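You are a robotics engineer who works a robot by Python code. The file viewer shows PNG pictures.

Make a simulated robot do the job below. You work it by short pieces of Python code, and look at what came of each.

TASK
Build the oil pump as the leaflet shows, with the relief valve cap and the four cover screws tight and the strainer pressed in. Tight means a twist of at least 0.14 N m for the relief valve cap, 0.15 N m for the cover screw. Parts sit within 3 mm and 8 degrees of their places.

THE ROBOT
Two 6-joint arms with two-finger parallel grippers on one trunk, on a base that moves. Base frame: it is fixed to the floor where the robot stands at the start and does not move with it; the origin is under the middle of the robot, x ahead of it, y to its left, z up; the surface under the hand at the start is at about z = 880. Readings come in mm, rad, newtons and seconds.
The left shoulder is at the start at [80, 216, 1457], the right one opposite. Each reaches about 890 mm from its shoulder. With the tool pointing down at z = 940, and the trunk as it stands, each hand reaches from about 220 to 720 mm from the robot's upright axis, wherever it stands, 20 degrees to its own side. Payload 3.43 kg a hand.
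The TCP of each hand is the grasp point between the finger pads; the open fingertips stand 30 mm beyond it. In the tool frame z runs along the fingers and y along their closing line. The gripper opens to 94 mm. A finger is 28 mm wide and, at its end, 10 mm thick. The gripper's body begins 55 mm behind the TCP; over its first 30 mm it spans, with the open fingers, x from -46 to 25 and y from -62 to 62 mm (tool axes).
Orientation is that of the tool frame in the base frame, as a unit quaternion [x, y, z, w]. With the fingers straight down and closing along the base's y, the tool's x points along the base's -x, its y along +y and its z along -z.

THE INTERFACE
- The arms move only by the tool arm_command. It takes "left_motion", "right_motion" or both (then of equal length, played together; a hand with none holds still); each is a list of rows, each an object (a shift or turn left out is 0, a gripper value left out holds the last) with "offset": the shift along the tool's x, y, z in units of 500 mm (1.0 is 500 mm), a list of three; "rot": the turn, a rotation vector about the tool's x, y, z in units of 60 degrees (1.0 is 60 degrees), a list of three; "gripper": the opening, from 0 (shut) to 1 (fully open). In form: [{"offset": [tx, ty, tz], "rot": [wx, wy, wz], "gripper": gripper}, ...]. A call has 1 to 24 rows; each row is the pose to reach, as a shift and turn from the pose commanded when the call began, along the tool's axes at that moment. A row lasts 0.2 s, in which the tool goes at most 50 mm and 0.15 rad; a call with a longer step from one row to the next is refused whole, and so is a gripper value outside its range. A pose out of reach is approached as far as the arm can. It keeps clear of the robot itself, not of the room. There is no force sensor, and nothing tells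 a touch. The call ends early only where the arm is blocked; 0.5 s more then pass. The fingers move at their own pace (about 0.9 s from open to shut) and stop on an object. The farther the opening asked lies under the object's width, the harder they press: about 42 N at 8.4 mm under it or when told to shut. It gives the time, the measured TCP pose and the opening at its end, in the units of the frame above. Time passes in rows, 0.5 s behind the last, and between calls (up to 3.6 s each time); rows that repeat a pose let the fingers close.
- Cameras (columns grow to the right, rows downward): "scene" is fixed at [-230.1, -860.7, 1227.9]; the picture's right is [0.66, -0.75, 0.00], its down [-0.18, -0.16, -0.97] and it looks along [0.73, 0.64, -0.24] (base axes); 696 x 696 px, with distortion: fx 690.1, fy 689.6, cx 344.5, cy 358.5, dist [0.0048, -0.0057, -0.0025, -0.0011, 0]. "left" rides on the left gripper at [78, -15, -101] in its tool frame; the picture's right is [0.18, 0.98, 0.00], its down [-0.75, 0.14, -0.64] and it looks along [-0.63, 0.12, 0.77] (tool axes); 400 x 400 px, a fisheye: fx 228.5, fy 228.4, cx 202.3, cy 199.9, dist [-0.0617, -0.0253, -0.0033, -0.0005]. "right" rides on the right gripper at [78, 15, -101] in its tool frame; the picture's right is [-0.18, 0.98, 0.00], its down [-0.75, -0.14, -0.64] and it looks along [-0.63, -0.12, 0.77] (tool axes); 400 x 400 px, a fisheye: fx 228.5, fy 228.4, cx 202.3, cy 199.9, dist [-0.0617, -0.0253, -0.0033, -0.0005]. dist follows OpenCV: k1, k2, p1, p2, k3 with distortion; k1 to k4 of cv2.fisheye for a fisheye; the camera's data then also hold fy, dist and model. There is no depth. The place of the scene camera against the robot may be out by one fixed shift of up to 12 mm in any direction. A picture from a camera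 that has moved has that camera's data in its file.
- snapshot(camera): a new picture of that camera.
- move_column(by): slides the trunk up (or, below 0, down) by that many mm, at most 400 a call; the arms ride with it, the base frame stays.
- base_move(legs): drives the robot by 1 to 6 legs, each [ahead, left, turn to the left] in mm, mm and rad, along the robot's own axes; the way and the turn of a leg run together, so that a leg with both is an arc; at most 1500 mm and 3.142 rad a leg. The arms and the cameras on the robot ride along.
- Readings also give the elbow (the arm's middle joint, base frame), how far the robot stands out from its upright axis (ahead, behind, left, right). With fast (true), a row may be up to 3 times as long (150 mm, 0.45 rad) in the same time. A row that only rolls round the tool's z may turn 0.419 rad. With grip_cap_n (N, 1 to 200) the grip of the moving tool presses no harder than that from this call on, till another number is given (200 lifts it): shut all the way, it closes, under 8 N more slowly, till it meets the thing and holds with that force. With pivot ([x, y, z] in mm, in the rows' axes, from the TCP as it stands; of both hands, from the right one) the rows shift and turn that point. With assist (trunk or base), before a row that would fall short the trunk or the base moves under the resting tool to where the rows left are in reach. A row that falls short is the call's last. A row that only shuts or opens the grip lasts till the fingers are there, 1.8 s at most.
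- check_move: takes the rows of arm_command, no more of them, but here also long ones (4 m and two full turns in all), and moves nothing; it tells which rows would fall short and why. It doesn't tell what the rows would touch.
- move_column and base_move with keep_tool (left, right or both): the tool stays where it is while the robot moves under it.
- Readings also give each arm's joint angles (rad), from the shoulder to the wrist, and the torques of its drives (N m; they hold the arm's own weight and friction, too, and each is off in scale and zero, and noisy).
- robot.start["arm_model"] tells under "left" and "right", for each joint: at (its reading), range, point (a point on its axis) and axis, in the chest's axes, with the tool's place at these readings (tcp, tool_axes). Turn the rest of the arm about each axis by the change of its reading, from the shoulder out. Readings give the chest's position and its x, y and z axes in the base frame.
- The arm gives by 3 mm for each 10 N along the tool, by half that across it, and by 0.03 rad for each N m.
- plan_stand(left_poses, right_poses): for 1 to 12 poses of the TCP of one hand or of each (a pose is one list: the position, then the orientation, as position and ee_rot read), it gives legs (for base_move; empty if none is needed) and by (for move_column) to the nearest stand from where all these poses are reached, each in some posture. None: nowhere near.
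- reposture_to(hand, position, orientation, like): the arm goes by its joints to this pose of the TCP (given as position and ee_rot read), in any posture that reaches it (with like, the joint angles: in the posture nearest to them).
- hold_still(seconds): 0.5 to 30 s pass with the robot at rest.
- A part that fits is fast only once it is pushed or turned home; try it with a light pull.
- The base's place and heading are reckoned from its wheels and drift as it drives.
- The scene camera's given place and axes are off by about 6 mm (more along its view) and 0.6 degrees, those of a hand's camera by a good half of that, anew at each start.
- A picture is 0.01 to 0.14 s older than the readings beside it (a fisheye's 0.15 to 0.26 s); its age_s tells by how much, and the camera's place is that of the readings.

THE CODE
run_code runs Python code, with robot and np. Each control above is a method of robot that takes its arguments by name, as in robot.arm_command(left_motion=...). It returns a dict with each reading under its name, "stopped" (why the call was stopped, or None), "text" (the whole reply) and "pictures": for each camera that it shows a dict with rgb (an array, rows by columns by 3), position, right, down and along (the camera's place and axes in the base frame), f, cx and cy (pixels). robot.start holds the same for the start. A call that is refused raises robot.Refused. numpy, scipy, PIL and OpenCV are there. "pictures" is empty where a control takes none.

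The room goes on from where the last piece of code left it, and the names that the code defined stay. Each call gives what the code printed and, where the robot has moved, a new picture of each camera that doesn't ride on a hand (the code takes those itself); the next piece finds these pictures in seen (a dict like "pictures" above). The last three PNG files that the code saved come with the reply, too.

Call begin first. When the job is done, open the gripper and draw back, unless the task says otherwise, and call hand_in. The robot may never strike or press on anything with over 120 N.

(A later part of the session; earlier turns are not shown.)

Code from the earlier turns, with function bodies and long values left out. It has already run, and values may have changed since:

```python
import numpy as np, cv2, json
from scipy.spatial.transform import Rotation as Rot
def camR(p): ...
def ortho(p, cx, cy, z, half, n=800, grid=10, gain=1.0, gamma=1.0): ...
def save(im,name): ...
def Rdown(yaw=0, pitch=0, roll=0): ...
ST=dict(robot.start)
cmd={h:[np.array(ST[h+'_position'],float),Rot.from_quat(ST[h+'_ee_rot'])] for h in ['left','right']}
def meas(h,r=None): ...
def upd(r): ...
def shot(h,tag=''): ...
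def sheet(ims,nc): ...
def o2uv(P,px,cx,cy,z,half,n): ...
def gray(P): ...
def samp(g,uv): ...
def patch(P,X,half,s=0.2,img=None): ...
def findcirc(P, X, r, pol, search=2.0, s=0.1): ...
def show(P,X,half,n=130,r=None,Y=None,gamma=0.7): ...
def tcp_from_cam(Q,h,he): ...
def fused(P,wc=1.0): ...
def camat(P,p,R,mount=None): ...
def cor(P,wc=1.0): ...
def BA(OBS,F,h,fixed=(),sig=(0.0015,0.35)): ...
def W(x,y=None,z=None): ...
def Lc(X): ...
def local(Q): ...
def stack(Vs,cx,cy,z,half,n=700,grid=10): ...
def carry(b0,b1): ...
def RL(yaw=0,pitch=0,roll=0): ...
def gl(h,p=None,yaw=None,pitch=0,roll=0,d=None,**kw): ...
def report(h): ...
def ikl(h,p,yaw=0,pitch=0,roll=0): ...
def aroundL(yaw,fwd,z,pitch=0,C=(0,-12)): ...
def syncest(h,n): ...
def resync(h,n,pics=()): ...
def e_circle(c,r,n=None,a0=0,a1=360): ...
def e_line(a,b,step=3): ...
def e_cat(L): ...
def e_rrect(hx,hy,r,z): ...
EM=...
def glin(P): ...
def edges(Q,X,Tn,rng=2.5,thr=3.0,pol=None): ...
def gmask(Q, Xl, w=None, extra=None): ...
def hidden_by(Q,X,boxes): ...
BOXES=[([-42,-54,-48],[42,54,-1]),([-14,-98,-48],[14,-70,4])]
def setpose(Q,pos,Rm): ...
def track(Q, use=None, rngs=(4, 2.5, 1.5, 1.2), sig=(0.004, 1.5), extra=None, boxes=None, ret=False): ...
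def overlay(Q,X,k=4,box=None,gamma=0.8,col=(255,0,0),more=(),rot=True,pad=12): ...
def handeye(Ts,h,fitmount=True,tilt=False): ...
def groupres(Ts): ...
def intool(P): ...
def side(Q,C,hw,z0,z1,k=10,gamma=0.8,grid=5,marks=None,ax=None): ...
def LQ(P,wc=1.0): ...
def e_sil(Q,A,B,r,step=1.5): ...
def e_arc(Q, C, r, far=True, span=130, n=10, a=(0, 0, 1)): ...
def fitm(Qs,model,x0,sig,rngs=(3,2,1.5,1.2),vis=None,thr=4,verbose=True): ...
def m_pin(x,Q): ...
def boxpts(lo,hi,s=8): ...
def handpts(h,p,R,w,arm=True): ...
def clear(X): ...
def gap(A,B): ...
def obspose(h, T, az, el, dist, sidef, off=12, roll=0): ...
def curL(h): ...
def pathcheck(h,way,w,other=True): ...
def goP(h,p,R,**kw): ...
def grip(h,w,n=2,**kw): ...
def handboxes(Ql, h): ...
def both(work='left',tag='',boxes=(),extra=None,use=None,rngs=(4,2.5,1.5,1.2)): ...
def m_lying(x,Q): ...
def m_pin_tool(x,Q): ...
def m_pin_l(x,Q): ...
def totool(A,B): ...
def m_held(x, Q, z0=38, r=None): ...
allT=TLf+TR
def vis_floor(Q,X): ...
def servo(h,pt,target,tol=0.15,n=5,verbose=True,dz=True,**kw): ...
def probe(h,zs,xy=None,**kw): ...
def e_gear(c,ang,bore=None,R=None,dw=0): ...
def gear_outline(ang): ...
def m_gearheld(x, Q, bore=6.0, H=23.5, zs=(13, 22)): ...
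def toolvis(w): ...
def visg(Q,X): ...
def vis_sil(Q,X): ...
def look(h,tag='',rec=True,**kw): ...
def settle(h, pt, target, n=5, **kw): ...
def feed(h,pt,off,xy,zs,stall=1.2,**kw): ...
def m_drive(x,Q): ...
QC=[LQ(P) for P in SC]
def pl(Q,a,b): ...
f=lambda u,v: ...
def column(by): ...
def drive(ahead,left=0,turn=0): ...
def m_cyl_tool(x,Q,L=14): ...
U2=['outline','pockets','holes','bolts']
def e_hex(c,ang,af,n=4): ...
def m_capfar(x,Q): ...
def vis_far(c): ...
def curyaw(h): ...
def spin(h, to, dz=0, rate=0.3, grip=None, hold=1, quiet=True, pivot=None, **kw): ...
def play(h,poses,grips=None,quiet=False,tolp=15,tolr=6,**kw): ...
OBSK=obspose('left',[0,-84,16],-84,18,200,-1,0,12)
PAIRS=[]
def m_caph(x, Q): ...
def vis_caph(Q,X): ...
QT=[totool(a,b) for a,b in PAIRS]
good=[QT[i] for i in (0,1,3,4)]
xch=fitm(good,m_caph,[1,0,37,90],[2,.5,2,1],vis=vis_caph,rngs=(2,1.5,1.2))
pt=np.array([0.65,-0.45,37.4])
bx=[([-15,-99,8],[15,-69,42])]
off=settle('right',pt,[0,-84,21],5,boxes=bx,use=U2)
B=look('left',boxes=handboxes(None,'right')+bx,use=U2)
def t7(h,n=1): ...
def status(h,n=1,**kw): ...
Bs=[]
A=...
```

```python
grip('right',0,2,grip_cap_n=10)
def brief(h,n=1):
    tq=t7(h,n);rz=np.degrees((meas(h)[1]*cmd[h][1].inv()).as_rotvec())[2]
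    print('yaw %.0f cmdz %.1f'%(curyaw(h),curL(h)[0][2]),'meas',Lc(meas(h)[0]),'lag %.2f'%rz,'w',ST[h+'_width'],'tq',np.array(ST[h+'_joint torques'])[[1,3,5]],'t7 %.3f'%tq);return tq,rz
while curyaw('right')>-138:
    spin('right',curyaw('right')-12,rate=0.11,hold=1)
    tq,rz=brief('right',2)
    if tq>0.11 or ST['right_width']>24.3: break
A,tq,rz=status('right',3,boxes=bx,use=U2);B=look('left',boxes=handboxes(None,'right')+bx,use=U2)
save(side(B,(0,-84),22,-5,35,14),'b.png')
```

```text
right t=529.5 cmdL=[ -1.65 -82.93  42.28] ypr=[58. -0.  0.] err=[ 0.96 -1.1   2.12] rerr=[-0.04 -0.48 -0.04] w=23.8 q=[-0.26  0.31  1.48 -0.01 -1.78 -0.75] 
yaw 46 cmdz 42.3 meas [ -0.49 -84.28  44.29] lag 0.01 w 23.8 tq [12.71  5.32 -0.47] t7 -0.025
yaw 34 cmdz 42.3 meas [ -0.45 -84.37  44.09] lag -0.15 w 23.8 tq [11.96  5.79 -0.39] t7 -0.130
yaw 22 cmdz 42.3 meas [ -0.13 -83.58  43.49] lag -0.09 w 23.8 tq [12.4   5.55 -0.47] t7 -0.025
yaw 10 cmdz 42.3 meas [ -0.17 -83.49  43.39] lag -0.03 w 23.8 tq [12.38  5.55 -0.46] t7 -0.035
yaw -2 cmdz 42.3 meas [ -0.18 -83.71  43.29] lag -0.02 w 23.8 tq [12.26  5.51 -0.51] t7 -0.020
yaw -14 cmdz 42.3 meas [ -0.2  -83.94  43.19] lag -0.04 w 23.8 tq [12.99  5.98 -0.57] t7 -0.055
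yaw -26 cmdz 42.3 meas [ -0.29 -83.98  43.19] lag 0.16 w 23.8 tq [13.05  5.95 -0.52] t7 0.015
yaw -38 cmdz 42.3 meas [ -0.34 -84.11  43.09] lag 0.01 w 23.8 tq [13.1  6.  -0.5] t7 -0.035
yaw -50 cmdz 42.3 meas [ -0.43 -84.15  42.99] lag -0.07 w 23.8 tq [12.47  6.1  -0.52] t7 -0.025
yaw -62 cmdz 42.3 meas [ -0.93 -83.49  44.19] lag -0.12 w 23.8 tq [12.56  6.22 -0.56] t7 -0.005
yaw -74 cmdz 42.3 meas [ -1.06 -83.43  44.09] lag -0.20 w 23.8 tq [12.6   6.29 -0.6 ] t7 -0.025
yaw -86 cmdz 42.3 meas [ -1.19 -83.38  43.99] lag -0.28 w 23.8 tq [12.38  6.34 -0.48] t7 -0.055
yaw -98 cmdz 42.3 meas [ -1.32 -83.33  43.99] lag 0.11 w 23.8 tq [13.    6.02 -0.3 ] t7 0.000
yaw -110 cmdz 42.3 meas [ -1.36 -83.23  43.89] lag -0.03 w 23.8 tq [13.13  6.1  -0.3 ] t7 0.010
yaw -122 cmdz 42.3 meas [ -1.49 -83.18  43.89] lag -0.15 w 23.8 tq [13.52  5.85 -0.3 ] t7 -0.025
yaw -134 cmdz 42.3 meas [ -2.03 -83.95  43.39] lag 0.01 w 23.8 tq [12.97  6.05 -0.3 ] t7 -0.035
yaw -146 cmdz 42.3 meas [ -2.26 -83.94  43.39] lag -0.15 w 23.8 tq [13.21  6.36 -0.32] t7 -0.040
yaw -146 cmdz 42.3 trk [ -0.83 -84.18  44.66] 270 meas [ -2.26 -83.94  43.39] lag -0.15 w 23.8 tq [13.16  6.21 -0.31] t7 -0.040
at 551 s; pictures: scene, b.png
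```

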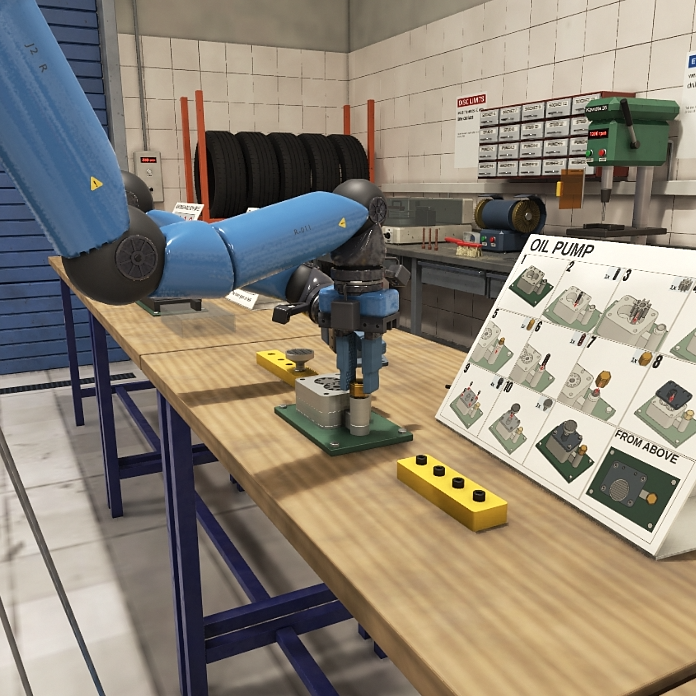

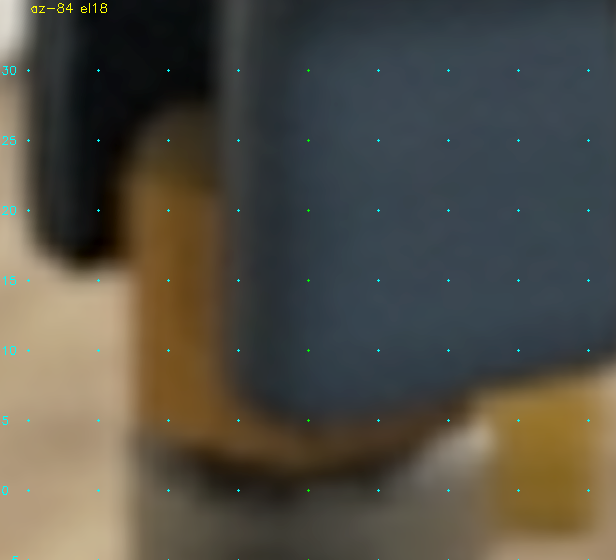

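```python
grip('right',40,2)
gl('right',d=[0,0,0.0],quiet=True)
spin('right',curyaw('right')+300,rate=0.3,hold=2)
A,_,_=status('right',1,boxes=bx,use=U2)
gl('right',d=[0,0,-1.2],hold=2,quiet=True)
grip('right',0,4,grip_cap_n=10)
A,_,_=status('right',1,boxes=bx,use=U2)
while curyaw('right')>-140:
    spin('right',curyaw('right')-10,rate=0.1,hold=1)
    tq,rz=brief('right',2)
    if tq>0.1 or ST['right_width']>24.3: break
A,tq,rz=status('right',4,boxes=bx,use=U2);B=look('left',boxes=handboxes(None,'right')+bx,use=U2)
save(side(B,(0,-84),22,-5,35,14),'b.png')
```

```text
right t=552.2 cmdL=[ -1.65 -82.93  42.28] ypr=[-146.   -0.    0.] err=[-0.51 -0.97  0.62] rerr=[-0.19 -0.37 -0.15] w=40.0 q=[-0.26  0.31  1.48 -0.01 -1.78  2.81] 
yaw 154 cmdz 42.3 trk [ -1.24 -84.81  43.62] 157 meas [ -2.39 -84.65  42.69] lag 0.01 w 40.0 tq [15.02  7.1   0.  ] t7 -0.010
right t=560.7 cmdL=[ -1.65 -82.93  41.08] ypr=[154.  -0.   0.] err=[3.09 0.78 2.02] rerr=[-0.01 -0.34 -0.09] w=23.8 q=[-0.25  0.31  1.47 -0.   -1.78 -2.43] 
yaw 154 cmdz 41.1 trk [ -0.5  -84.01  43.5 ] 160 meas [  1.44 -82.16  43.09] lag -0.09 w 23.8 tq [12.89  6.16 -0.48] t7 -0.060
yaw 144 cmdz 41.1 meas [  1.35 -82.2   42.99] lag -0.04 w 23.8 tq [12.6   6.41 -0.52] t7 -0.040
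yaw 134 cmdz 41.1 meas [  1.35 -82.2   42.99] lag -0.03 w 23.8 tq [12.97  6.23 -0.5 ] t7 -0.045
yaw 124 cmdz 41.1 meas [  1.39 -82.29  42.89] lag -0.10 w 23.8 tq [12.94  6.1  -0.58] t7 -0.025
yaw 114 cmdz 41.1 meas [  1.29 -82.33  42.89] lag -0.09 w 23.8 tq [12.49  6.26 -0.55] t7 -0.035
yaw 104 cmdz 41.1 meas [  1.26 -82.24  42.79] lag -0.15 w 23.8 tq [12.49  6.11 -0.52] t7 -0.020
yaw 94 cmdz 41.1 meas [  1.26 -82.24  42.79] lag -0.28 w 23.8 tq [11.95  6.34 -0.56] t7 -0.005
yaw 84 cmdz 41.1 meas [  1.35 -82.2   42.69] lag -0.14 w 23.8 tq [13.91  6.45 -0.7 ] t7 -0.060
yaw 74 cmdz 41.1 meas [  1.26 -82.24  42.69] lag -0.14 w 23.8 tq [13.51  6.47 -0.68] t7 -0.015
yaw 64 cmdz 41.1 meas [  1.26 -82.24  42.69] lag -0.21 w 23.8 tq [13.24  6.57 -0.71] t7 -0.010
yaw 54 cmdz 41.1 meas [  1.22 -82.14  42.59] lag 0.04 w 23.8 tq [13.45  6.4  -0.71] t7 0.015
yaw 44 cmdz 41.1 meas [  1.12 -82.18  42.59] lag -0.20 w 23.8 tq [12.34  5.99 -0.58] t7 0.000
yaw 34 cmdz 41.1 meas [  0.08 -84.58  41.39] lag -0.04 w 23.8 tq [12.38  6.34 -0.63] t7 -0.025
yaw 24 cmdz 41.1 meas [  0.08 -84.58  41.39] lag -0.26 w 23.8 tq [13.59  6.63 -0.71] t7 0.000
yaw 14 cmdz 41.1 meas [  0.08 -84.58  41.39] lag -0.47 w 23.8 tq [13.14  6.61 -0.67] t7 -0.050
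yaw 4 cmdz 41.1 meas [ -0.02 -84.62  41.29] lag -0.29 w 23.8 tq [13.44  6.43 -0.31] t7 -0.020
yaw -6 cmdz 41.1 meas [  0.04 -84.49  41.29] lag -0.14 w 23.8 tq [14.69  6.88 -0.2 ] t7 -0.040
yaw -16 cmdz 41.1 meas [  0.04 -84.49  41.29] lag 0.15 w 23.8 tq [15.    7.14 -0.25] t7 0.030
yaw -26 cmdz 41.1 meas [  0.04 -84.49  41.19] lag 0.01 w 23.8 tq [14.27  6.86 -0.59] t7 -0.005
yaw -36 cmdz 41.1 meas [ -0.   -84.4   41.19] lag -0.30 w 23.8 tq [13.73  6.91 -0.59] t7 -0.010
yaw -46 cmdz 41.1 meas [  0.09 -84.36  41.19] lag -0.03 w 23.8 tq [14.85  7.19 -0.21] t7 -0.030
yaw -56 cmdz 41.1 meas [  0.09 -84.36  41.09] lag -0.35 w 23.8 tq [15.09  6.95 -0.26] t7 -0.025
yaw -66 cmdz 41.1 meas [  0.18 -84.32  41.09] lag -0.41 w 23.8 tq [14.52  7.28 -0.2 ] t7 0.010
yaw -76 cmdz 41.1 meas [  0.22 -84.41  40.99] lag 0.02 w 23.8 tq [14.86  7.29 -0.22] t7 -0.050
yaw -86 cmdz 41.1 meas [  0.22 -84.41  40.99] lag -0.44 w 23.8 tq [14.06  7.27 -0.46] t7 -0.020
yaw -96 cmdz 41.1 meas [  0.18 -84.32  40.99] lag -0.14 w 23.8 tq [14.16  7.08 -0.58] t7 -0.040
yaw -106 cmdz 41.1 meas [  0.31 -84.37  40.89] lag 0.12 w 23.8 tq [14.15  6.96 -0.55] t7 -0.015
yaw -116 cmdz 41.1 meas [  0.31 -84.37  40.89] lag -0.10 w 23.8 tq [13.74  6.73 -0.53] t7 -0.065
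yaw -126 cmdz 41.1 meas [  0.31 -84.37  40.89] lag 0.04 w 23.8 tq [13.84  6.88 -0.53] t7 -0.035
yaw -136 cmdz 41.1 meas [  0.35 -84.46  40.89] lag -0.20 w 23.8 tq [14.47  6.85 -0.49] t7 -0.040
yaw -146 cmdz 41.1 meas [  0.35 -84.46  40.89] lag 0.07 w 23.8 tq [14.05  6.93 -0.52] t7 0.020
yaw -146 cmdz 41.1 trk [ -0.27 -83.94  42.16] 267 meas [  0.35 -84.46  40.89] lag 0.07 w 23.8 tq [14.12  6.87 -0.55] t7 -0.025
at 600 s; pictures: scene, b.png
```

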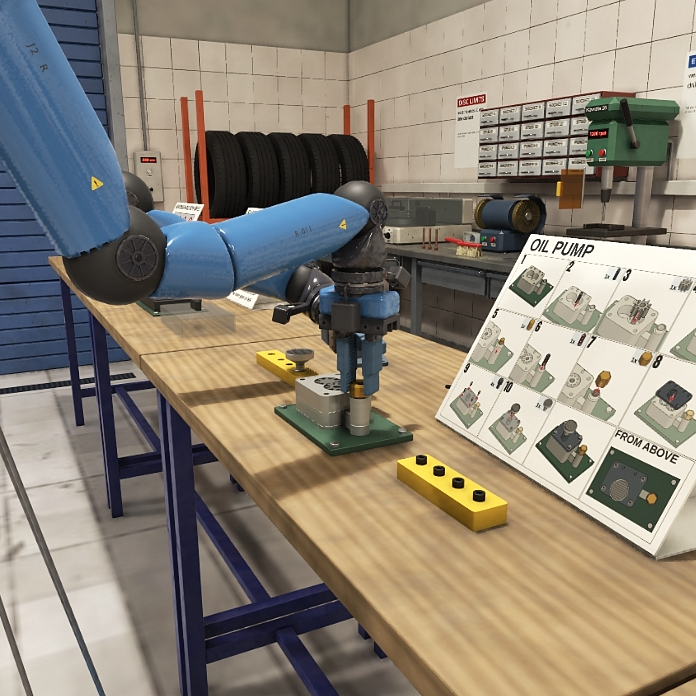

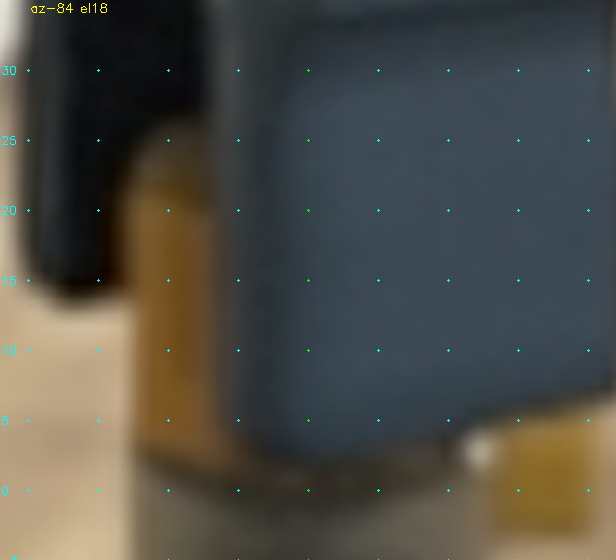

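```python
grip('right',40,2)
gl('right',d=[0.6,0.5,0],quiet=True)
spin('right',curyaw('right')+300,rate=0.3,hold=2)
A,_,_=status('right',1,boxes=bx,use=U2)
gl('right',d=[0,0,-0.3],hold=2,quiet=True)
grip('right',0,4,grip_cap_n=10)
A,_,_=status('right',1,boxes=bx,use=U2)
while curyaw('right')>-140:
    spin('right',curyaw('right')-8,rate=0.1,hold=1)
    tq,rz=brief('right',2)
    if tq>0.08 or ST['right_width']>24.3: break
A,tq,rz=status('right',6,boxes=bx,use=U2);B=look('left',boxes=handboxes(None,'right')+bx,use=U2)
save(side(B,(0,-84),22,-5,35,14),'b.png')
```

```text
right t=601.1 cmdL=[ -1.65 -82.93  41.08] ypr=[-146.   -0.    0.] err=[ 0.02 -0.96 -0.48] rerr=[ 0.01 -0.26 -0.04] w=39.9 q=[-0.25  0.31  1.47 -0.   -1.78  2.81] 
yaw 154 cmdz 41.1 trk [ -0.81 -83.38  42.76] 156 meas [ -0.26 -82.77  40.49] lag 0.01 w 39.9 tq [15.81  6.63  0.16] t7 0.000
right t=609.7 cmdL=[ -1.05 -82.43  40.78] ypr=[154.  -0.   0.] err=[ 1.11 -0.31 -0.28] rerr=[ 0.11 -0.   -0.09] w=23.6 q=[-0.25  0.32  1.46  0.   -1.78 -2.43] 
yaw 154 cmdz 40.8 trk [ -0.2  -83.95  42.97] 165 meas [  0.06 -82.74  40.49] lag -0.09 w 23.6 tq [15.68  7.1   0.36] t7 -0.010
yaw 146 cmdz 40.8 meas [ -0.03 -82.78  40.49] lag -0.04 w 23.6 tq [13.34  6.33 -0.17] t7 -0.075
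yaw 138 cmdz 40.8 meas [ -0.16 -82.73  40.49] lag 0.10 w 23.6 tq [13.4   6.48 -0.21] t7 -0.030
yaw 130 cmdz 40.8 meas [ -0.16 -82.73  40.39] lag 0.09 w 23.6 tq [14.48  6.76 -0.26] t7 0.000
yaw 122 cmdz 40.8 meas [ -0.16 -82.73  40.39] lag -0.14 w 23.6 tq [14.97  6.61  0.12] t7 -0.005
yaw 114 cmdz 40.8 meas [ -0.13 -82.82  40.39] lag -0.09 w 23.6 tq [17.01  7.87  0.24] t7 -0.015
yaw 106 cmdz 40.8 meas [ -0.16 -82.73  40.29] lag -0.03 w 23.6 tq [16.88  7.98  0.33] t7 -0.035
yaw 98 cmdz 40.8 meas [ -0.16 -82.73  40.29] lag -0.02 w 23.6 tq [17.44  7.4   0.24] t7 -0.020
yaw 90 cmdz 40.8 meas [ -0.16 -82.73  40.29] lag 0.10 w 23.6 tq [17.4   7.36  0.26] t7 -0.030
yaw 82 cmdz 40.8 meas [ -0.26 -82.77  40.19] lag 0.17 w 23.6 tq [16.96  7.52  0.35] t7 -0.040
yaw 74 cmdz 40.8 meas [ -0.26 -82.77  40.19] lag 0.12 w 23.6 tq [17.08  8.07  0.32] t7 -0.035
yaw 66 cmdz 40.8 meas [ -0.26 -82.77  40.19] lag 0.11 w 23.6 tq [16.97  7.73  0.32] t7 -0.015
yaw 58 cmdz 40.8 meas [ -0.26 -82.77  40.09] lag 0.10 w 23.6 tq [16.63  7.73  0.32] t7 -0.010
yaw 50 cmdz 40.8 meas [ -0.3  -82.68  40.09] lag 0.12 w 23.6 tq [16.96  7.75  0.36] t7 -0.015
yaw 42 cmdz 40.8 meas [ -0.3  -82.68  40.09] lag 0.28 w 23.6 tq [16.99  7.69  0.33] t7 -0.035
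yaw 34 cmdz 40.8 meas [ -0.33 -82.58  40.09] lag -0.28 w 23.6 tq [17.27  7.68  0.31] t7 -0.055
yaw 26 cmdz 40.8 meas [ -0.39 -82.71  40.09] lag -0.20 w 23.6 tq [17.16  7.98  0.31] t7 -0.050
yaw 18 cmdz 40.8 meas [ -0.39 -82.71  40.09] lag 0.01 w 23.6 tq [17.17  7.75  0.28] t7 -0.065
yaw 10 cmdz 40.8 meas [ -0.43 -82.62  39.99] lag -0.03 w 23.6 tq [17.13  7.8   0.35] t7 -0.045
yaw 2 cmdz 40.8 meas [ -0.43 -82.62  39.99] lag -0.04 w 23.6 tq [17.05  7.69  0.32] t7 0.000
yaw -6 cmdz 40.8 meas [ -0.33 -82.58  39.99] lag 0.23 w 23.6 tq [17.24  7.74  0.35] t7 -0.015
yaw -14 cmdz 40.8 meas [ -0.33 -82.58  39.99] lag 0.21 w 23.6 tq [17.07  8.    0.29] t7 -0.010
yaw -22 cmdz 40.8 meas [ -0.33 -82.58  39.89] lag 0.12 w 23.6 tq [17.13  8.04  0.35] t7 -0.060
yaw -30 cmdz 40.8 meas [ -0.37 -82.49  39.89] lag 0.11 w 23.6 tq [16.75  7.5   0.3 ] t7 -0.040
yaw -38 cmdz 40.8 meas [ -0.41 -82.4   39.89] lag -0.14 w 23.6 tq [17.11  7.85  0.33] t7 -0.050
yaw -46 cmdz 40.8 meas [ -0.32 -82.36  39.89] lag 0.13 w 23.6 tq [16.54  7.73  0.33] t7 -0.015
yaw -54 cmdz 40.8 meas [ -0.32 -82.36  39.79] lag 0.17 w 23.6 tq [17.07  7.7   0.34] t7 -0.050
yaw -62 cmdz 40.8 meas [ -0.32 -82.36  39.79] lag 0.04 w 23.6 tq [17.11  7.89  0.31] t7 -0.020
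yaw -70 cmdz 40.8 meas [ -0.23 -82.32  39.79] lag 0.10 w 23.6 tq [17.23  7.67  0.35] t7 -0.020
yaw -78 cmdz 40.8 meas [ -0.23 -82.32  39.69] lag 0.06 w 23.6 tq [17.    8.34  0.34] t7 -0.010
yaw -86 cmdz 40.8 meas [ -0.23 -82.32  39.69] lag 0.13 w 23.6 tq [16.98  7.69  0.31] t7 -0.025
yaw -94 cmdz 40.8 meas [ -0.1  -82.37  39.69] lag 0.28 w 23.6 tq [16.99  7.82  0.35] t7 0.000
yaw -102 cmdz 40.8 meas [ -0.1  -82.37  39.59] lag 0.22 w 23.6 tq [17.1   7.77  0.33] t7 -0.005
yaw -110 cmdz 40.8 meas [ -0.1  -82.37  39.59] lag 0.07 w 23.6 tq [17.07  7.64  0.35] t7 -0.020
yaw -118 cmdz 40.8 meas [ -0.19 -82.41  39.59] lag -0.27 w 23.6 tq [17.11  7.67  0.32] t7 -0.030
yaw -126 cmdz 40.8 meas [ -0.19 -82.41  39.59] lag 0.15 w 23.6 tq [15.36  7.48 -0.12] t7 -0.020
yaw -134 cmdz 40.8 meas [ -0.49 -82.21  39.59] lag 0.12 w 23.6 tq [17.05  7.76 -0.18] t7 -0.045
yaw -142 cmdz 40.8 meas [ -0.4  -82.18  39.59] lag 0.11 w 23.6 tq [15.87  7.16 -0.14] t7 -0.075
yaw -142 cmdz 40.8 trk [ -0.09 -83.84  41.63] 272 meas [ -0.4  -82.18  39.59] lag 0.11 w 23.6 tq [15.46  7.19 -0.18] t7 -0.062
at 658 s; pictures: scene, b.png
```

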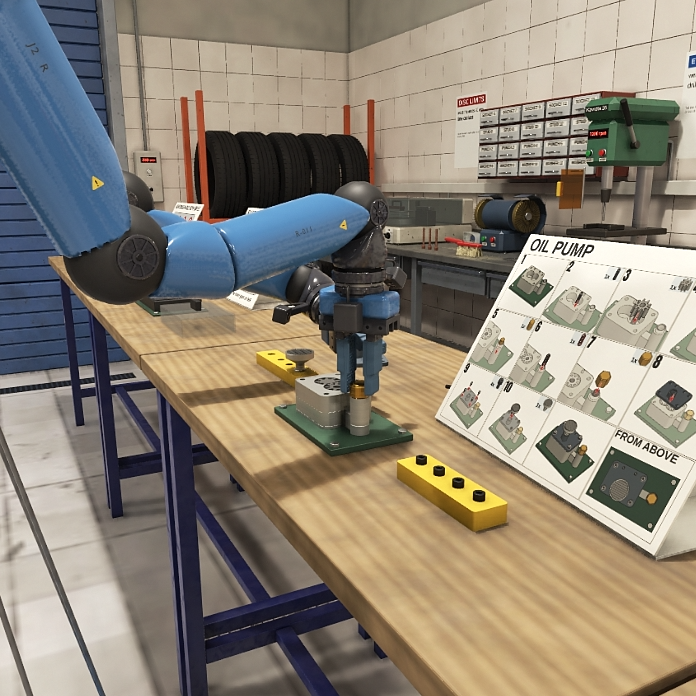

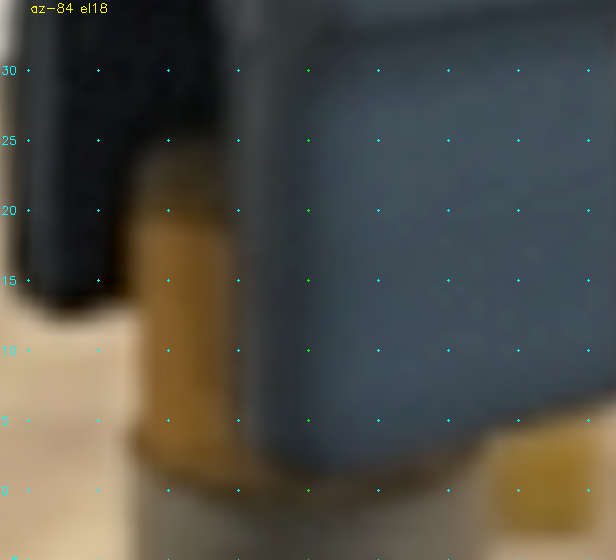

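```python
grip('right',40,2)
gl('right',d=[0,0,-1.0],quiet=True)
spin('right',curyaw('right')+300,rate=0.3,hold=2)
grip('right',0,4,grip_cap_n=10)
A,_,_=status('right',1,boxes=bx,use=U2)
while curyaw('right')>-140:
    spin('right',curyaw('right')-8,rate=0.1,hold=1)
    tq,rz=brief('right',2)
    if abs(tq+0.03)>0.11 or ST['right_width']>24.3: break
A,tq,rz=status('right',6,boxes=bx,use=U2);B=look('left',boxes=handboxes(None,'right')+bx,use=U2)
save(side(B,(0,-84),22,-5,35,14),'b.png')
```

```text
right t=658.5 cmdL=[ -1.05 -82.43  40.78] ypr=[-142.   -0.    0.] err=[-1.03 -0.89  0.02] rerr=[-0.2  -0.12  0.11] w=39.8 q=[-0.26  0.32  1.47 -0.   -1.78  2.73] 
right t=666.5 cmdL=[ -1.05 -82.43  39.78] ypr=[158.  -0.   0.] err=[ 0.82 -0.65  0.32] rerr=[-0.23 -0.12 -0.09] w=23.7 q=[-0.26  0.32  1.46 -0.   -1.78 -2.5 ] 
yaw 158 cmdz 39.8 trk [ -0.05 -84.06  41.32] 170 meas [ -0.23 -83.08  40.09] lag -0.09 w 23.7 tq [15.67  7.54 -0.16] t7 -0.070
yaw 150 cmdz 39.8 meas [ -0.23 -83.08  40.09] lag -0.04 w 23.7 tq [15.15  7.4  -0.13] t7 -0.040
yaw 142 cmdz 39.8 meas [ -0.32 -83.12  40.09] lag 0.01 w 23.7 tq [15.52  7.06 -0.21] t7 -0.015
yaw 134 cmdz 39.8 meas [ -0.41 -83.7   38.89] lag 0.13 w 23.7 tq [15.18  7.32 -0.16] t7 -0.020
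yaw 126 cmdz 39.8 meas [ -0.41 -83.7   38.89] lag 0.01 w 23.7 tq [15.18  6.95 -0.21] t7 -0.045
yaw 118 cmdz 39.8 meas [ -0.5  -83.74  38.89] lag 0.21 w 23.7 tq [16.76  7.8   0.31] t7 -0.040
yaw 110 cmdz 39.8 meas [ -0.5  -83.74  38.79] lag 0.18 w 23.7 tq [15.39  7.4  -0.15] t7 -0.030
yaw 102 cmdz 39.8 meas [ -0.59 -83.78  38.79] lag 0.23 w 23.7 tq [15.74  7.04  0.05] t7 0.000
yaw 94 cmdz 39.8 meas [ -0.68 -83.82  38.79] lag -0.03 w 23.7 tq [17.31  7.63  0.51] t7 -0.040
yaw 86 cmdz 39.8 meas [ -0.68 -83.82  38.79] lag 0.02 w 23.7 tq [15.42  7.39 -0.07] t7 -0.050
yaw 78 cmdz 39.8 meas [ -0.77 -83.85  38.69] lag 0.07 w 23.7 tq [15.17  7.22 -0.21] t7 -0.030
yaw 70 cmdz 39.8 meas [ -0.81 -83.76  38.69] lag -0.03 w 23.7 tq [17.07  7.29  0.43] t7 -0.030
yaw 62 cmdz 39.8 meas [ -0.85 -83.67  38.69] lag 0.09 w 23.7 tq [17.41  7.44  0.48] t7 -0.010
yaw 54 cmdz 39.8 meas [ -0.85 -83.67  38.69] lag 0.01 w 23.7 tq [17.52  7.86  0.54] t7 -0.040
yaw 46 cmdz 39.8 meas [ -0.98 -83.62  38.69] lag 0.12 w 23.7 tq [17.06  7.86  0.31] t7 0.010
yaw 38 cmdz 39.8 meas [ -0.98 -83.62  38.69] lag -0.00 w 23.7 tq [17.02  7.56  0.32] t7 -0.035
yaw 30 cmdz 39.8 meas [ -1.02 -83.53  38.69] lag 0.16 w 23.7 tq [17.03  8.    0.32] t7 -0.030
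yaw 22 cmdz 39.8 meas [ -1.1  -82.58  39.69] lag 0.14 w 23.7 tq [17.03  7.79  0.34] t7 -0.010
yaw 14 cmdz 39.8 meas [ -1.13 -82.49  39.69] lag -0.01 w 23.7 tq [17.16  7.7   0.29] t7 0.075
yaw 6 cmdz 39.8 meas [ -1.04 -82.45  39.69] lag 0.26 w 23.7 tq [17.24  7.78  0.3 ] t7 0.160
yaw 6 cmdz 39.8 trk [ -0.03 -83.53  40.44] 258 meas [ -1.13 -82.49  39.69] lag 0.26 w 23.7 tq [16.51  7.98  0.29] t7 0.122
at 692 s; pictures: scene, b.png
```

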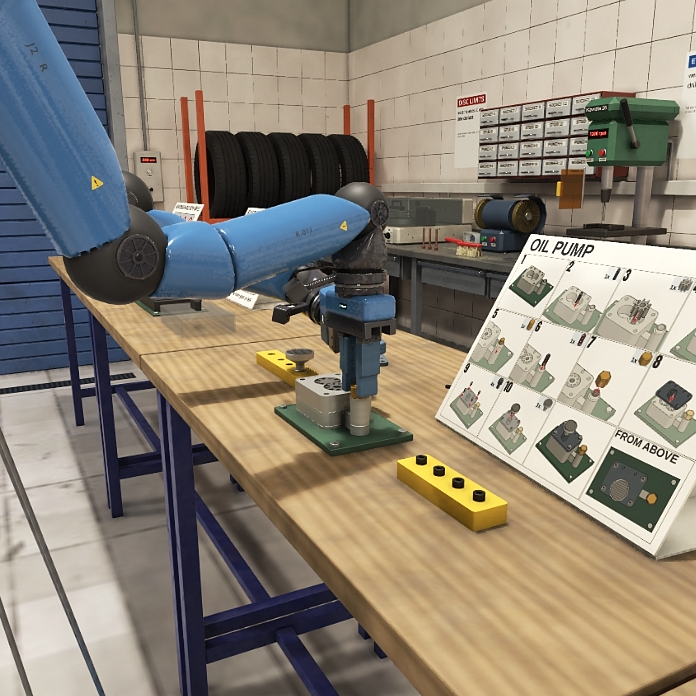

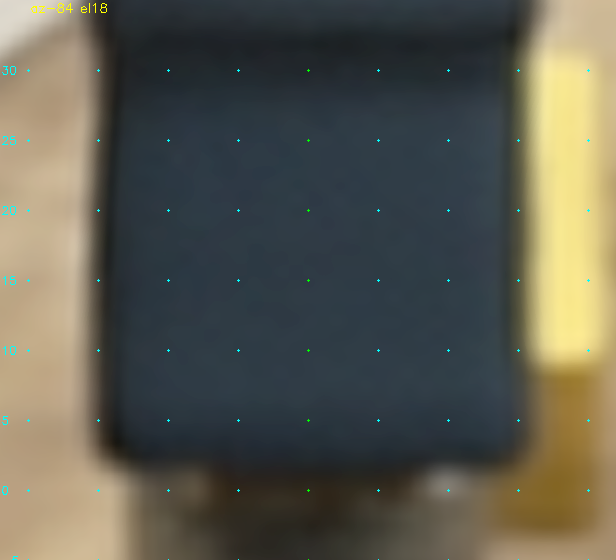

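```python
for k in range(6):
    spin('right',curyaw('right')-3,rate=0.1,hold=1)
    tq,rz=brief('right',6)
    if tq+0.03>0.245 or ST['right_width']>24.5: break
```

```text
yaw 3 cmdz 39.8 meas [ -1.27 -82.43  39.69] lag 0.13 w 23.7 tq [16.81  7.89  0.29] t7 0.140
yaw 0 cmdz 39.8 meas [ -1.17 -82.4   39.69] lag 0.34 w 23.7 tq [16.77  7.92  0.38] t7 0.187
yaw -3 cmdz 39.8 meas [ -1.17 -82.4   39.69] lag 0.06 w 24.2 tq [20.35  9.77  0.56] t7 0.153
yaw -6 cmdz 39.8 meas [ -0.73 -82.42  40.19] lag 0.11 w 24.5 tq [19.53  9.33  0.44] t7 0.088
yaw -9 cmdz 39.8 meas [ -0.61 -82.7   39.89] lag 0.14 w 25.2 tq [16.18  7.84 -0.33] t7 0.140
at 709 s; pictures: scene
```

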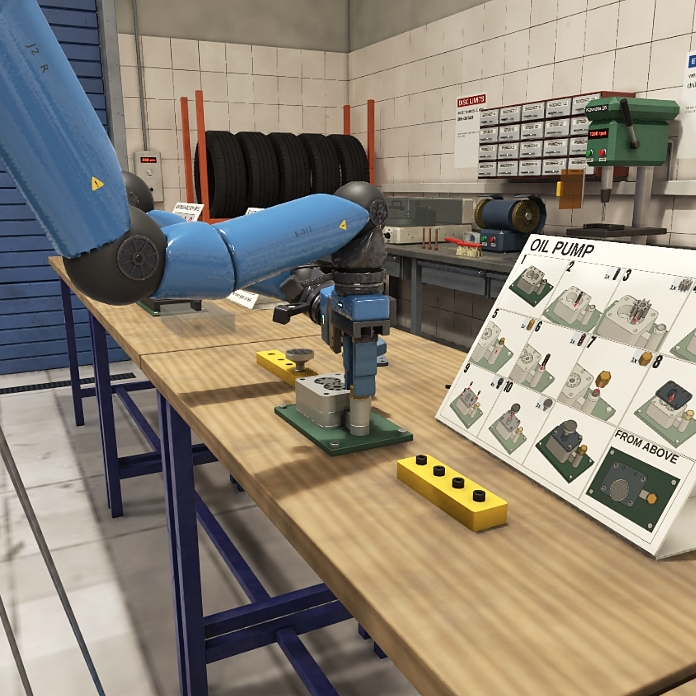

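```python
grip('right',34,2)
spin('right',1,rate=0.1,hold=1)
z0=t7('right',8);print('free',z0)
grip('right',0,4,grip_cap_n=18)
brief('right',4)
for k in range(6):
    spin('right',curyaw('right')-2,rate=0.1,hold=1)
    tq,rz=brief('right',6)
    if tq+0.03>0.26 or ST['right_width']>24.3: break
```

```text
right t=710.6 cmdL=[ -1.05 -82.43  39.78] ypr=[-9. -0.  0.] err=[-0.66 -0.73  1.12] rerr=[-0.07 -0.36  0.14] w=34.1 q=[-0.26  0.31  1.47 -0.   -1.78  0.41] 
free -0.0425
right t=716.7 cmdL=[ -1.05 -82.43  39.78] ypr=[ 1. -0.  0.] err=[-0.89 -0.72  1.22] rerr=[-0.04 -0.36 -0.21] w=24.0 q=[-0.26  0.31  1.47 -0.   -1.78  0.24] 
yaw 1 cmdz 39.8 meas [ -1.94 -83.15  40.99] lag -0.32 w 24.0 tq [15.09  6.7   0.19] t7 -0.148
yaw -1 cmdz 39.8 meas [ -1.53 -83.09  40.99] lag -0.30 w 23.7 tq [14.87  6.66  0.15] t7 -0.047
yaw -3 cmdz 39.8 meas [ -1.31 -83.1   40.89] lag 0.17 w 23.7 tq [14.61  6.63  0.1 ] t7 0.217
yaw -5 cmdz 39.8 meas [ -0.69 -81.75  39.09] lag 0.75 w 23.7 tq [14.83  6.85  0.05] t7 0.330
at 728 s; pictures: scene
```

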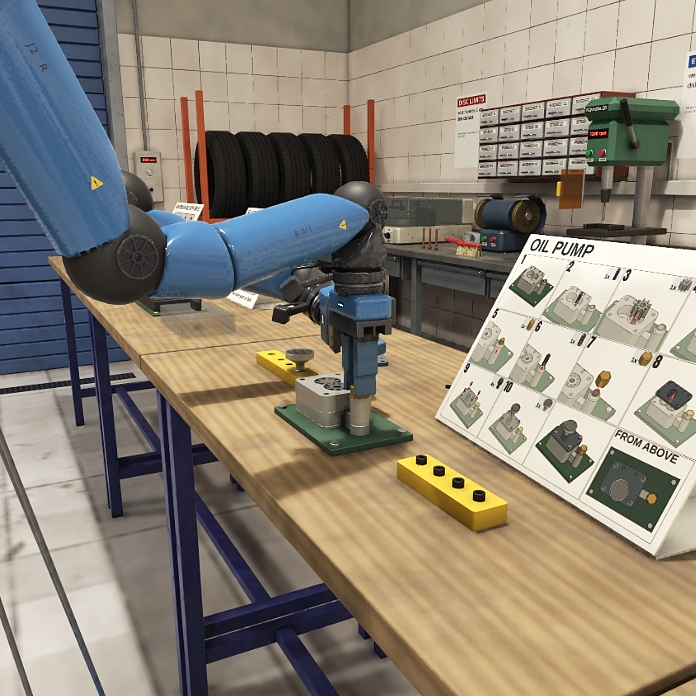

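```python
grip('right',40,2)
gl('right',d=[0,0,35],step=8,hold=2)
A,B=both('right','capdone',use=U2)
save(np.hstack([side(B,(0,-84),22,-10,34,15),ortho(A,0,-84,21,22,660,5,gamma=0.7)]),'b.png')
# cover pose from the earlier survey
def e_cover(x,top=None):
    R=Rot.from_euler('z',x[3],degrees=True)
    X,Tn=e_cat([e_rrect(40,52,11.5,0)]+[e_circle([sx*29,sy*41,0],x[4],10) for sx in(1,-1) for sy in (1,-1)]+[e_circle([x[6],sy*18,0],x[5],8) for sy in (1,-1)])
    return R.apply(X)+x[:3],R.apply(Tn)
xv=fitm(QC[:3],lambda x,Q:e_cover(x),[217,297,-52,-20,4.3,3.2,31],[3,3,2,3,.5,.5,1],vis=gmask,rngs=(4,3,2,1.5))
save(sheet([cv2.resize(overlay(q,e_cover(xv)[0],8),(800,640)) for q in QC[1:3]],2),'a.png')
```

```text
right t=728.7 cmdL=[ -1.05 -82.43  39.78] ypr=[-5. -0.  0.] err=[ 0.1   0.79 -0.38] rerr=[-0.19 -0.26 -0.3 ] w=39.6 q=[-0.26  0.31  1.47 -0.   -1.78  0.35] 
right t=730.2 cmdL=[ -1.05 -82.43  74.78] ypr=[-5. -0.  0.] err=[-0.95  0.45  0.42] rerr=[-0.19 -0.26 -0.3 ] w=39.6 q=[-0.26  0.33  1.55 -0.   -1.88  0.35] 
work tcp [ -0.25 -82.69  76.26] [-5.15  0.19 -0.46] (268, 0.26) vs cmd [ 0.8  -0.25  1.48] | obs [-0.05  0.18 -1.17] (253, 0.14)
fit [214.59 296.56 -49.72 -19.66   4.06   2.9   31.21] sd [0.06 0.04 0.07 0.05 0.04 0.07 0.1 ] n [112, 152, 174] res 0.32
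at 730 s; pictures: scene, b.png, a.png
```

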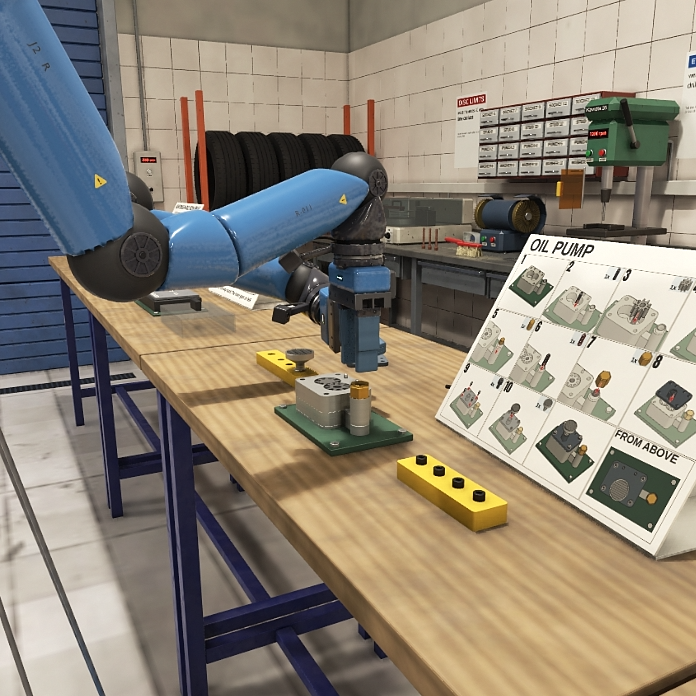

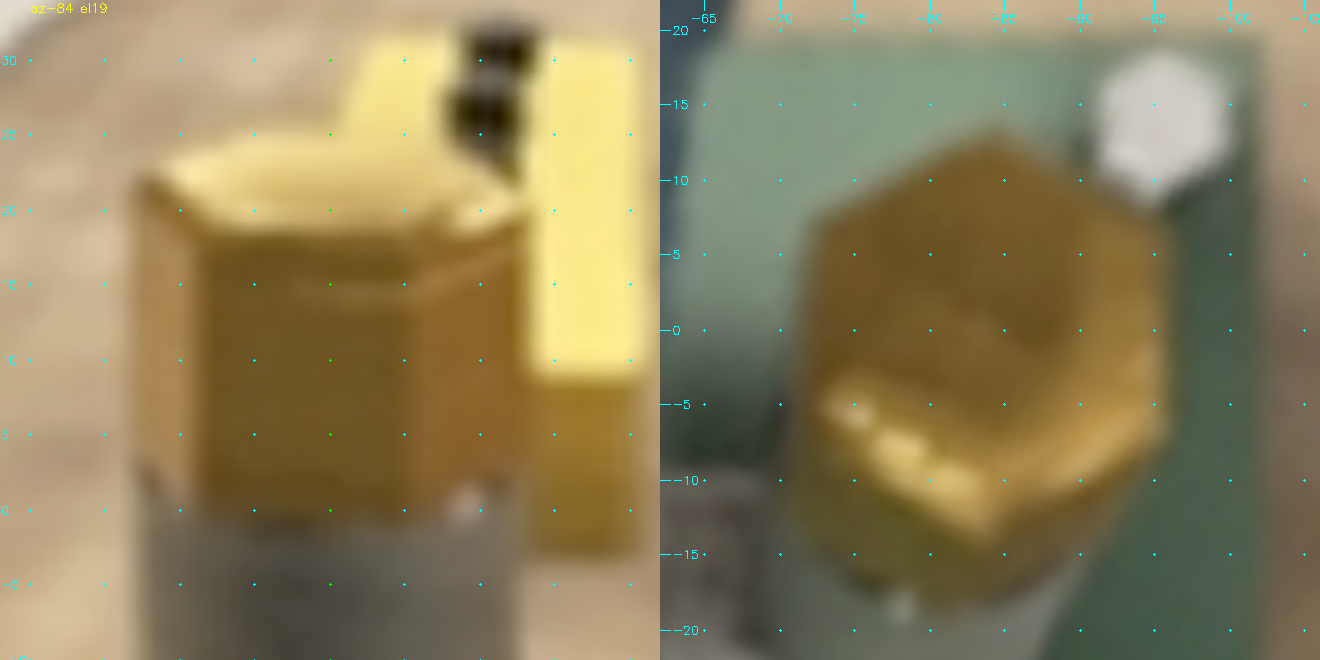

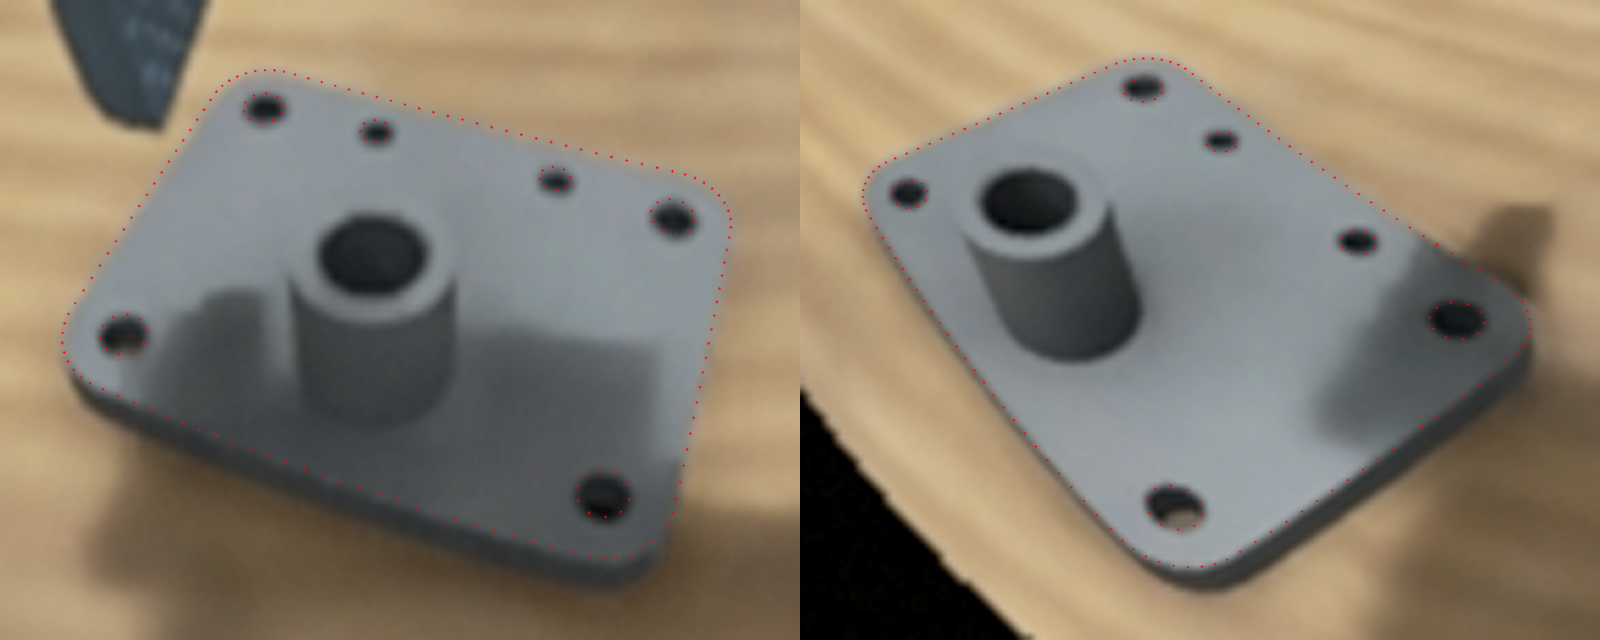

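```python
gl('right',[-30,-200,90],0,10,grip=0,quiet=True);gl('right',[-100,-270,160],0,40)
goP('left',OBSK[0]+[0,60,50],OBSK[1],step=20,quiet=True);goP('left',[60,200,120],OBSK[1],quiet=True);gl('left',[90,290,120],0,15,grip=60)
column(-50);drive(100)
SV=[]
for a in [([215,297,40],-20,0),([205,300,30],-20,30),([205,300,35],-110,0),([205,300,35],70,0)]:
    print(ikl('left',*a),clear(handpts('left',np.array(a[0],float),Rdown(*a[1:]),60)))
```

```text
right t=733.5 cmdL=[-100. -270.  160.] ypr=[ 0. 40. -0.] err=[-0.3   0.26  1.69] rerr=[-0.16 -0.12  0.16] w=0.2 q=[ 0.31 -0.28  2.38  0.2  -1.42 -0.27] 
left t=738.5 cmdL=[ 90. 290. 120.] ypr=[-0. 15.  0.] err=[-0.52  1.5   0.99] rerr=[-0.09  0.33  0.12] w=59.9 q=[ 0.12  0.43  1.52  0.03 -1.7  -0.12] 
left t=739.7 cmdL=[ 90. 290.  70.] ypr=[-0. 15.  0.] err=[0.97 0.28 0.69] rerr=[-0.04  0.1   0.13] w=59.9 q=[ 0.12  0.43  1.51  0.04 -1.69 -0.12] 
right t=739.7 cmdL=[-100. -270.  110.] ypr=[ 0. 40. -0.] err=[-0.9  -0.1   2.69] rerr=[-0.2  -0.28  0.01] w=0.2 q=[ 0.31 -0.28  2.38  0.2  -1.42 -0.27] 
base [96.6, -37.2, -0.4] None
left t=741.8 cmdL=[192.34 291.16  69.39] ypr=[ 0.04 14.81 -0.17] err=[0. 0. 0.] rerr=[0. 0. 0.] w=59.9 q=[ 0.12  0.43  1.51  0.04 -1.69 -0.12] 
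right t=741.8 cmdL=[   0.28 -270.83  110.49] ypr=[ 0.02 40.1  -0.11] err=[0. 0. 0.] rerr=[0. 0. 0.] w=0.2 q=[ 0.31 -0.28  2.38  0.2  -1.42 -0.27] 
(array([ 0.12,  0.65,  1.07,  0.  , -1.72, -0.47]), np.float64(0.0), np.float64(0.28)) {}
(array([ 0.22,  0.33,  1.48,  0.28, -1.37, -0.57]), np.float64(0.0), np.float64(0.64)) {}
(array([ 0.12,  0.62,  1.12,  0.  , -1.74, -2.05]), np.float64(0.0), np.float64(0.27)) {}
(array([ 0.12,  0.62,  1.12,  0.  , -1.74,  1.1 ]), np.float64(0.0), np.float64(0.27)) {}
at 742 s; pictures: scene
```

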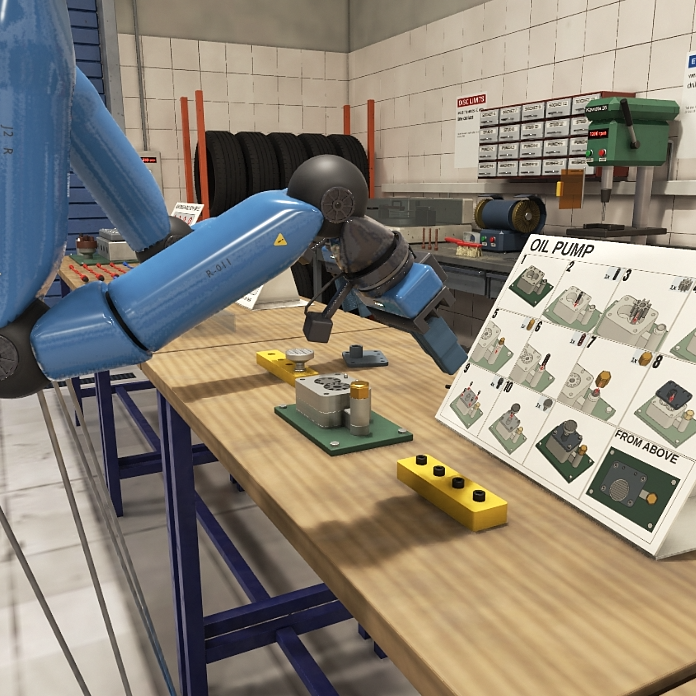

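```python
for a in [([205,300,30],-20,30),([225,293,35],-20,0),([210,300,35],70,0),([205,300,35],-20,0),([210,290,35],-110,0)]:
    gl('left',*a,hold=2,grip=94);SV.append(shot('left','cover'))
resync('left',5,SV)
QV=[LQ(P) for P in SV]
def cover_edges(dx=31.2,rh=4.1,rd=2.95,bx_=-16,bh=22,rb=7.8):
    return dict(c_out=e_rrect(40,52,11.5,0),c_holes=e_cat([e_circle([sx*29,sy*41,0],rh,10) for sx in(1,-1) for sy in (1,-1)]),c_dow=e_cat([e_circle([dx,sy*18,0],rd,8) for sy in (1,-1)]),c_bore=e_circle([bx_,0,bh],rb,20))
# per-view pose of the camera in the cover's frame, then the cover's own dimensions
def toframe(Q,p,R):
    Ri=R.inv();U=setpose(Q,Ri.apply(Q['position']-p),Ri.as_matrix()@camR(Q).T);return U
EM.update(cover_edges())
_B=list(BOXES);BOXES[:]=[([-29,-13,0.5],[-3,13,21])]
Rv=Rot.from_euler('z',xv[3],degrees=True)
TV=[track(toframe(q,xv[:3],Rv),use=['c_out','c_holes','c_dow'],rngs=(7,5,4,2.5,1.5,1.2),sig=(0.006,4)) for q in QV+QC[:3]];print([t['fit'] for t in TV])
visc=lambda Q,X:gmask(Q,X)&~hidden_by(Q,X,BOXES)
bore=fitm(TV,lambda x,Q:e_circle(x[:3],x[3],24),[-16,0,22,7.8],[3,2,4,1],vis=gmask,rngs=(5,3,2,1.5))
bo=fitm(TV,lambda x,Q:e_sil(Q,[bore[0],bore[1],4],[bore[0],bore[1],bore[2]-3],x[0],10),[12.5],[1],vis=gmask,rngs=(2,1.5))
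for sy in (1,-1): fitm(TV,lambda x,Q:e_circle([x[0],x[1],0],x[2],12),[31.2,18*sy,3],[1,1,1],vis=visc,rngs=(1.5,1.2))
BOXES[:]=_B
for sy in (1,-1): fitm(allT,lambda x,Q:e_sil(Q,[x[0],x[1],0.5],[x[0],x[1],4],x[2],3),[31.2,18*sy,2.5],[1,1,1],vis=gmask,rngs=(1.5,1.2))
for t,q in zip(TV[:5],QV):
    R=Rot.from_matrix(camR(q).T@camR(t));o=q['position']-R.apply(t['position']);print(o,R.as_euler('ZYX',degrees=True),'boss',o+R.apply([bore[0],bore[1],bore[2]]))
save(sheet([side(B,(31.2,sy*18),8,-4,12,30) for sy in (1,-1)],2),'a.png')
```

```text
left t=743.0 cmdL=[205. 300.  30.] ypr=[-20.  30.   0.] err=[-0.98  0.77 -0.21] rerr=[-0.05 -0.01  0.05] w=93.8 q=[ 0.23  0.34  1.47  0.28 -1.37 -0.57] 
left t=744.5 cmdL=[225. 293.  35.] ypr=[-20.  -0.   0.] err=[-1.19 -0.25  0.19] rerr=[-0.01  0.23  0.12] w=93.8 q=[ 0.11  0.69  0.98 -0.   -1.68 -0.46] 
left t=747.4 cmdL=[210. 300.  35.] ypr=[70. -0.  0.] err=[-3.21 -2.18  0.29] rerr=[-0.17  0.16 -0.29] w=93.8 q=[ 0.12  0.64  1.08  0.   -1.72  1.1 ] 
left t=750.5 cmdL=[205. 300.  35.] ypr=[-20.  -0.   0.] err=[-2.02 -0.87  0.09] rerr=[ 0.11  0.35 -0.13] w=93.8 q=[ 0.12  0.62  1.11 -0.   -1.74 -0.47] 
left t=753.4 cmdL=[210. 290.  35.] ypr=[-110.   -0.    0.] err=[-2.15 -0.85  1.19] rerr=[ 0.24  0.25 -0.03] w=93.8 q=[ 0.1   0.64  1.08 -0.   -1.72 -2.02] 
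resync left 5 [ 0.1   0.17 -0.06] [-2.02  0.12  0.31] sd [1.1  0.59 0.48]
[(160, 0.12), (159, 0.18), (167, 0.24), (162, 0.12), (154, 0.2), (120, 0.1), (164, 0.18), (177, 0.12)]
fit [-17.36  -0.29  21.95   8.19] sd [0.04 0.04 0.06 0.02] n [24, 24, 24, 24, 24, 19, 24, 24] res 0.33
fit [12.99] sd [0.03] n [15, 10, 14, 10, 15, 15, 20, 20] res 0.26
fit [31.17 18.    2.92] sd [0.05 0.04 0.03] n [12, 12, 12, 12, 12, 12, 12, 12] res 0.11
fit [ 31.1  -18.01   2.97] sd [0.05 0.04 0.03] n [12, 12, 12, 12, 12, 12, 12, 12] res 0.14
fit [30.96 17.97  2.84] sd [0.04 0.02 0.02] n [3, 6, 5, 6, 6, 2, 6, 5, 6, 6, 6, 3, 6, 4, 6, 6, 6, 4, 2, 4, 6, 4, 6, 5, 6, 4, 6, 6, 6, 6, 6, 6, 6, 3] res 0.2
fit [ 30.85 -17.95   2.83] sd [0.04 0.03 0.02] n [6, 6, 6, 6, 6, 0, 5, 4, 6, 5, 5, 5, 6, 6, 6, 0, 5, 6, 4, 4, 6, 6, 6, 5, 4, 3, 6, 6, 3, 6, 4, 6, 4, 5] res 0.19
[216.17 296.07 -51.4 ] [-20.41  -0.37  -0.18] boss [199.69 301.97 -29.56]
[214.22 295.91 -50.83] [-20.11   0.18   0.14] boss [197.86 301.53 -28.82]
[214.68 297.12 -50.9 ] [-20.16  -0.27  -0.03] boss [198.19 302.87 -29.02]
[213.73 296.62 -51.03] [-20.07   0.3    0.08] boss [197.42 302.25 -28.99]
[214.09 295.93 -50.98] [-20.18   0.04  -0.51] boss [197.78 301.83 -29.01]
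at 753 s; pictures: scene, a.png
```

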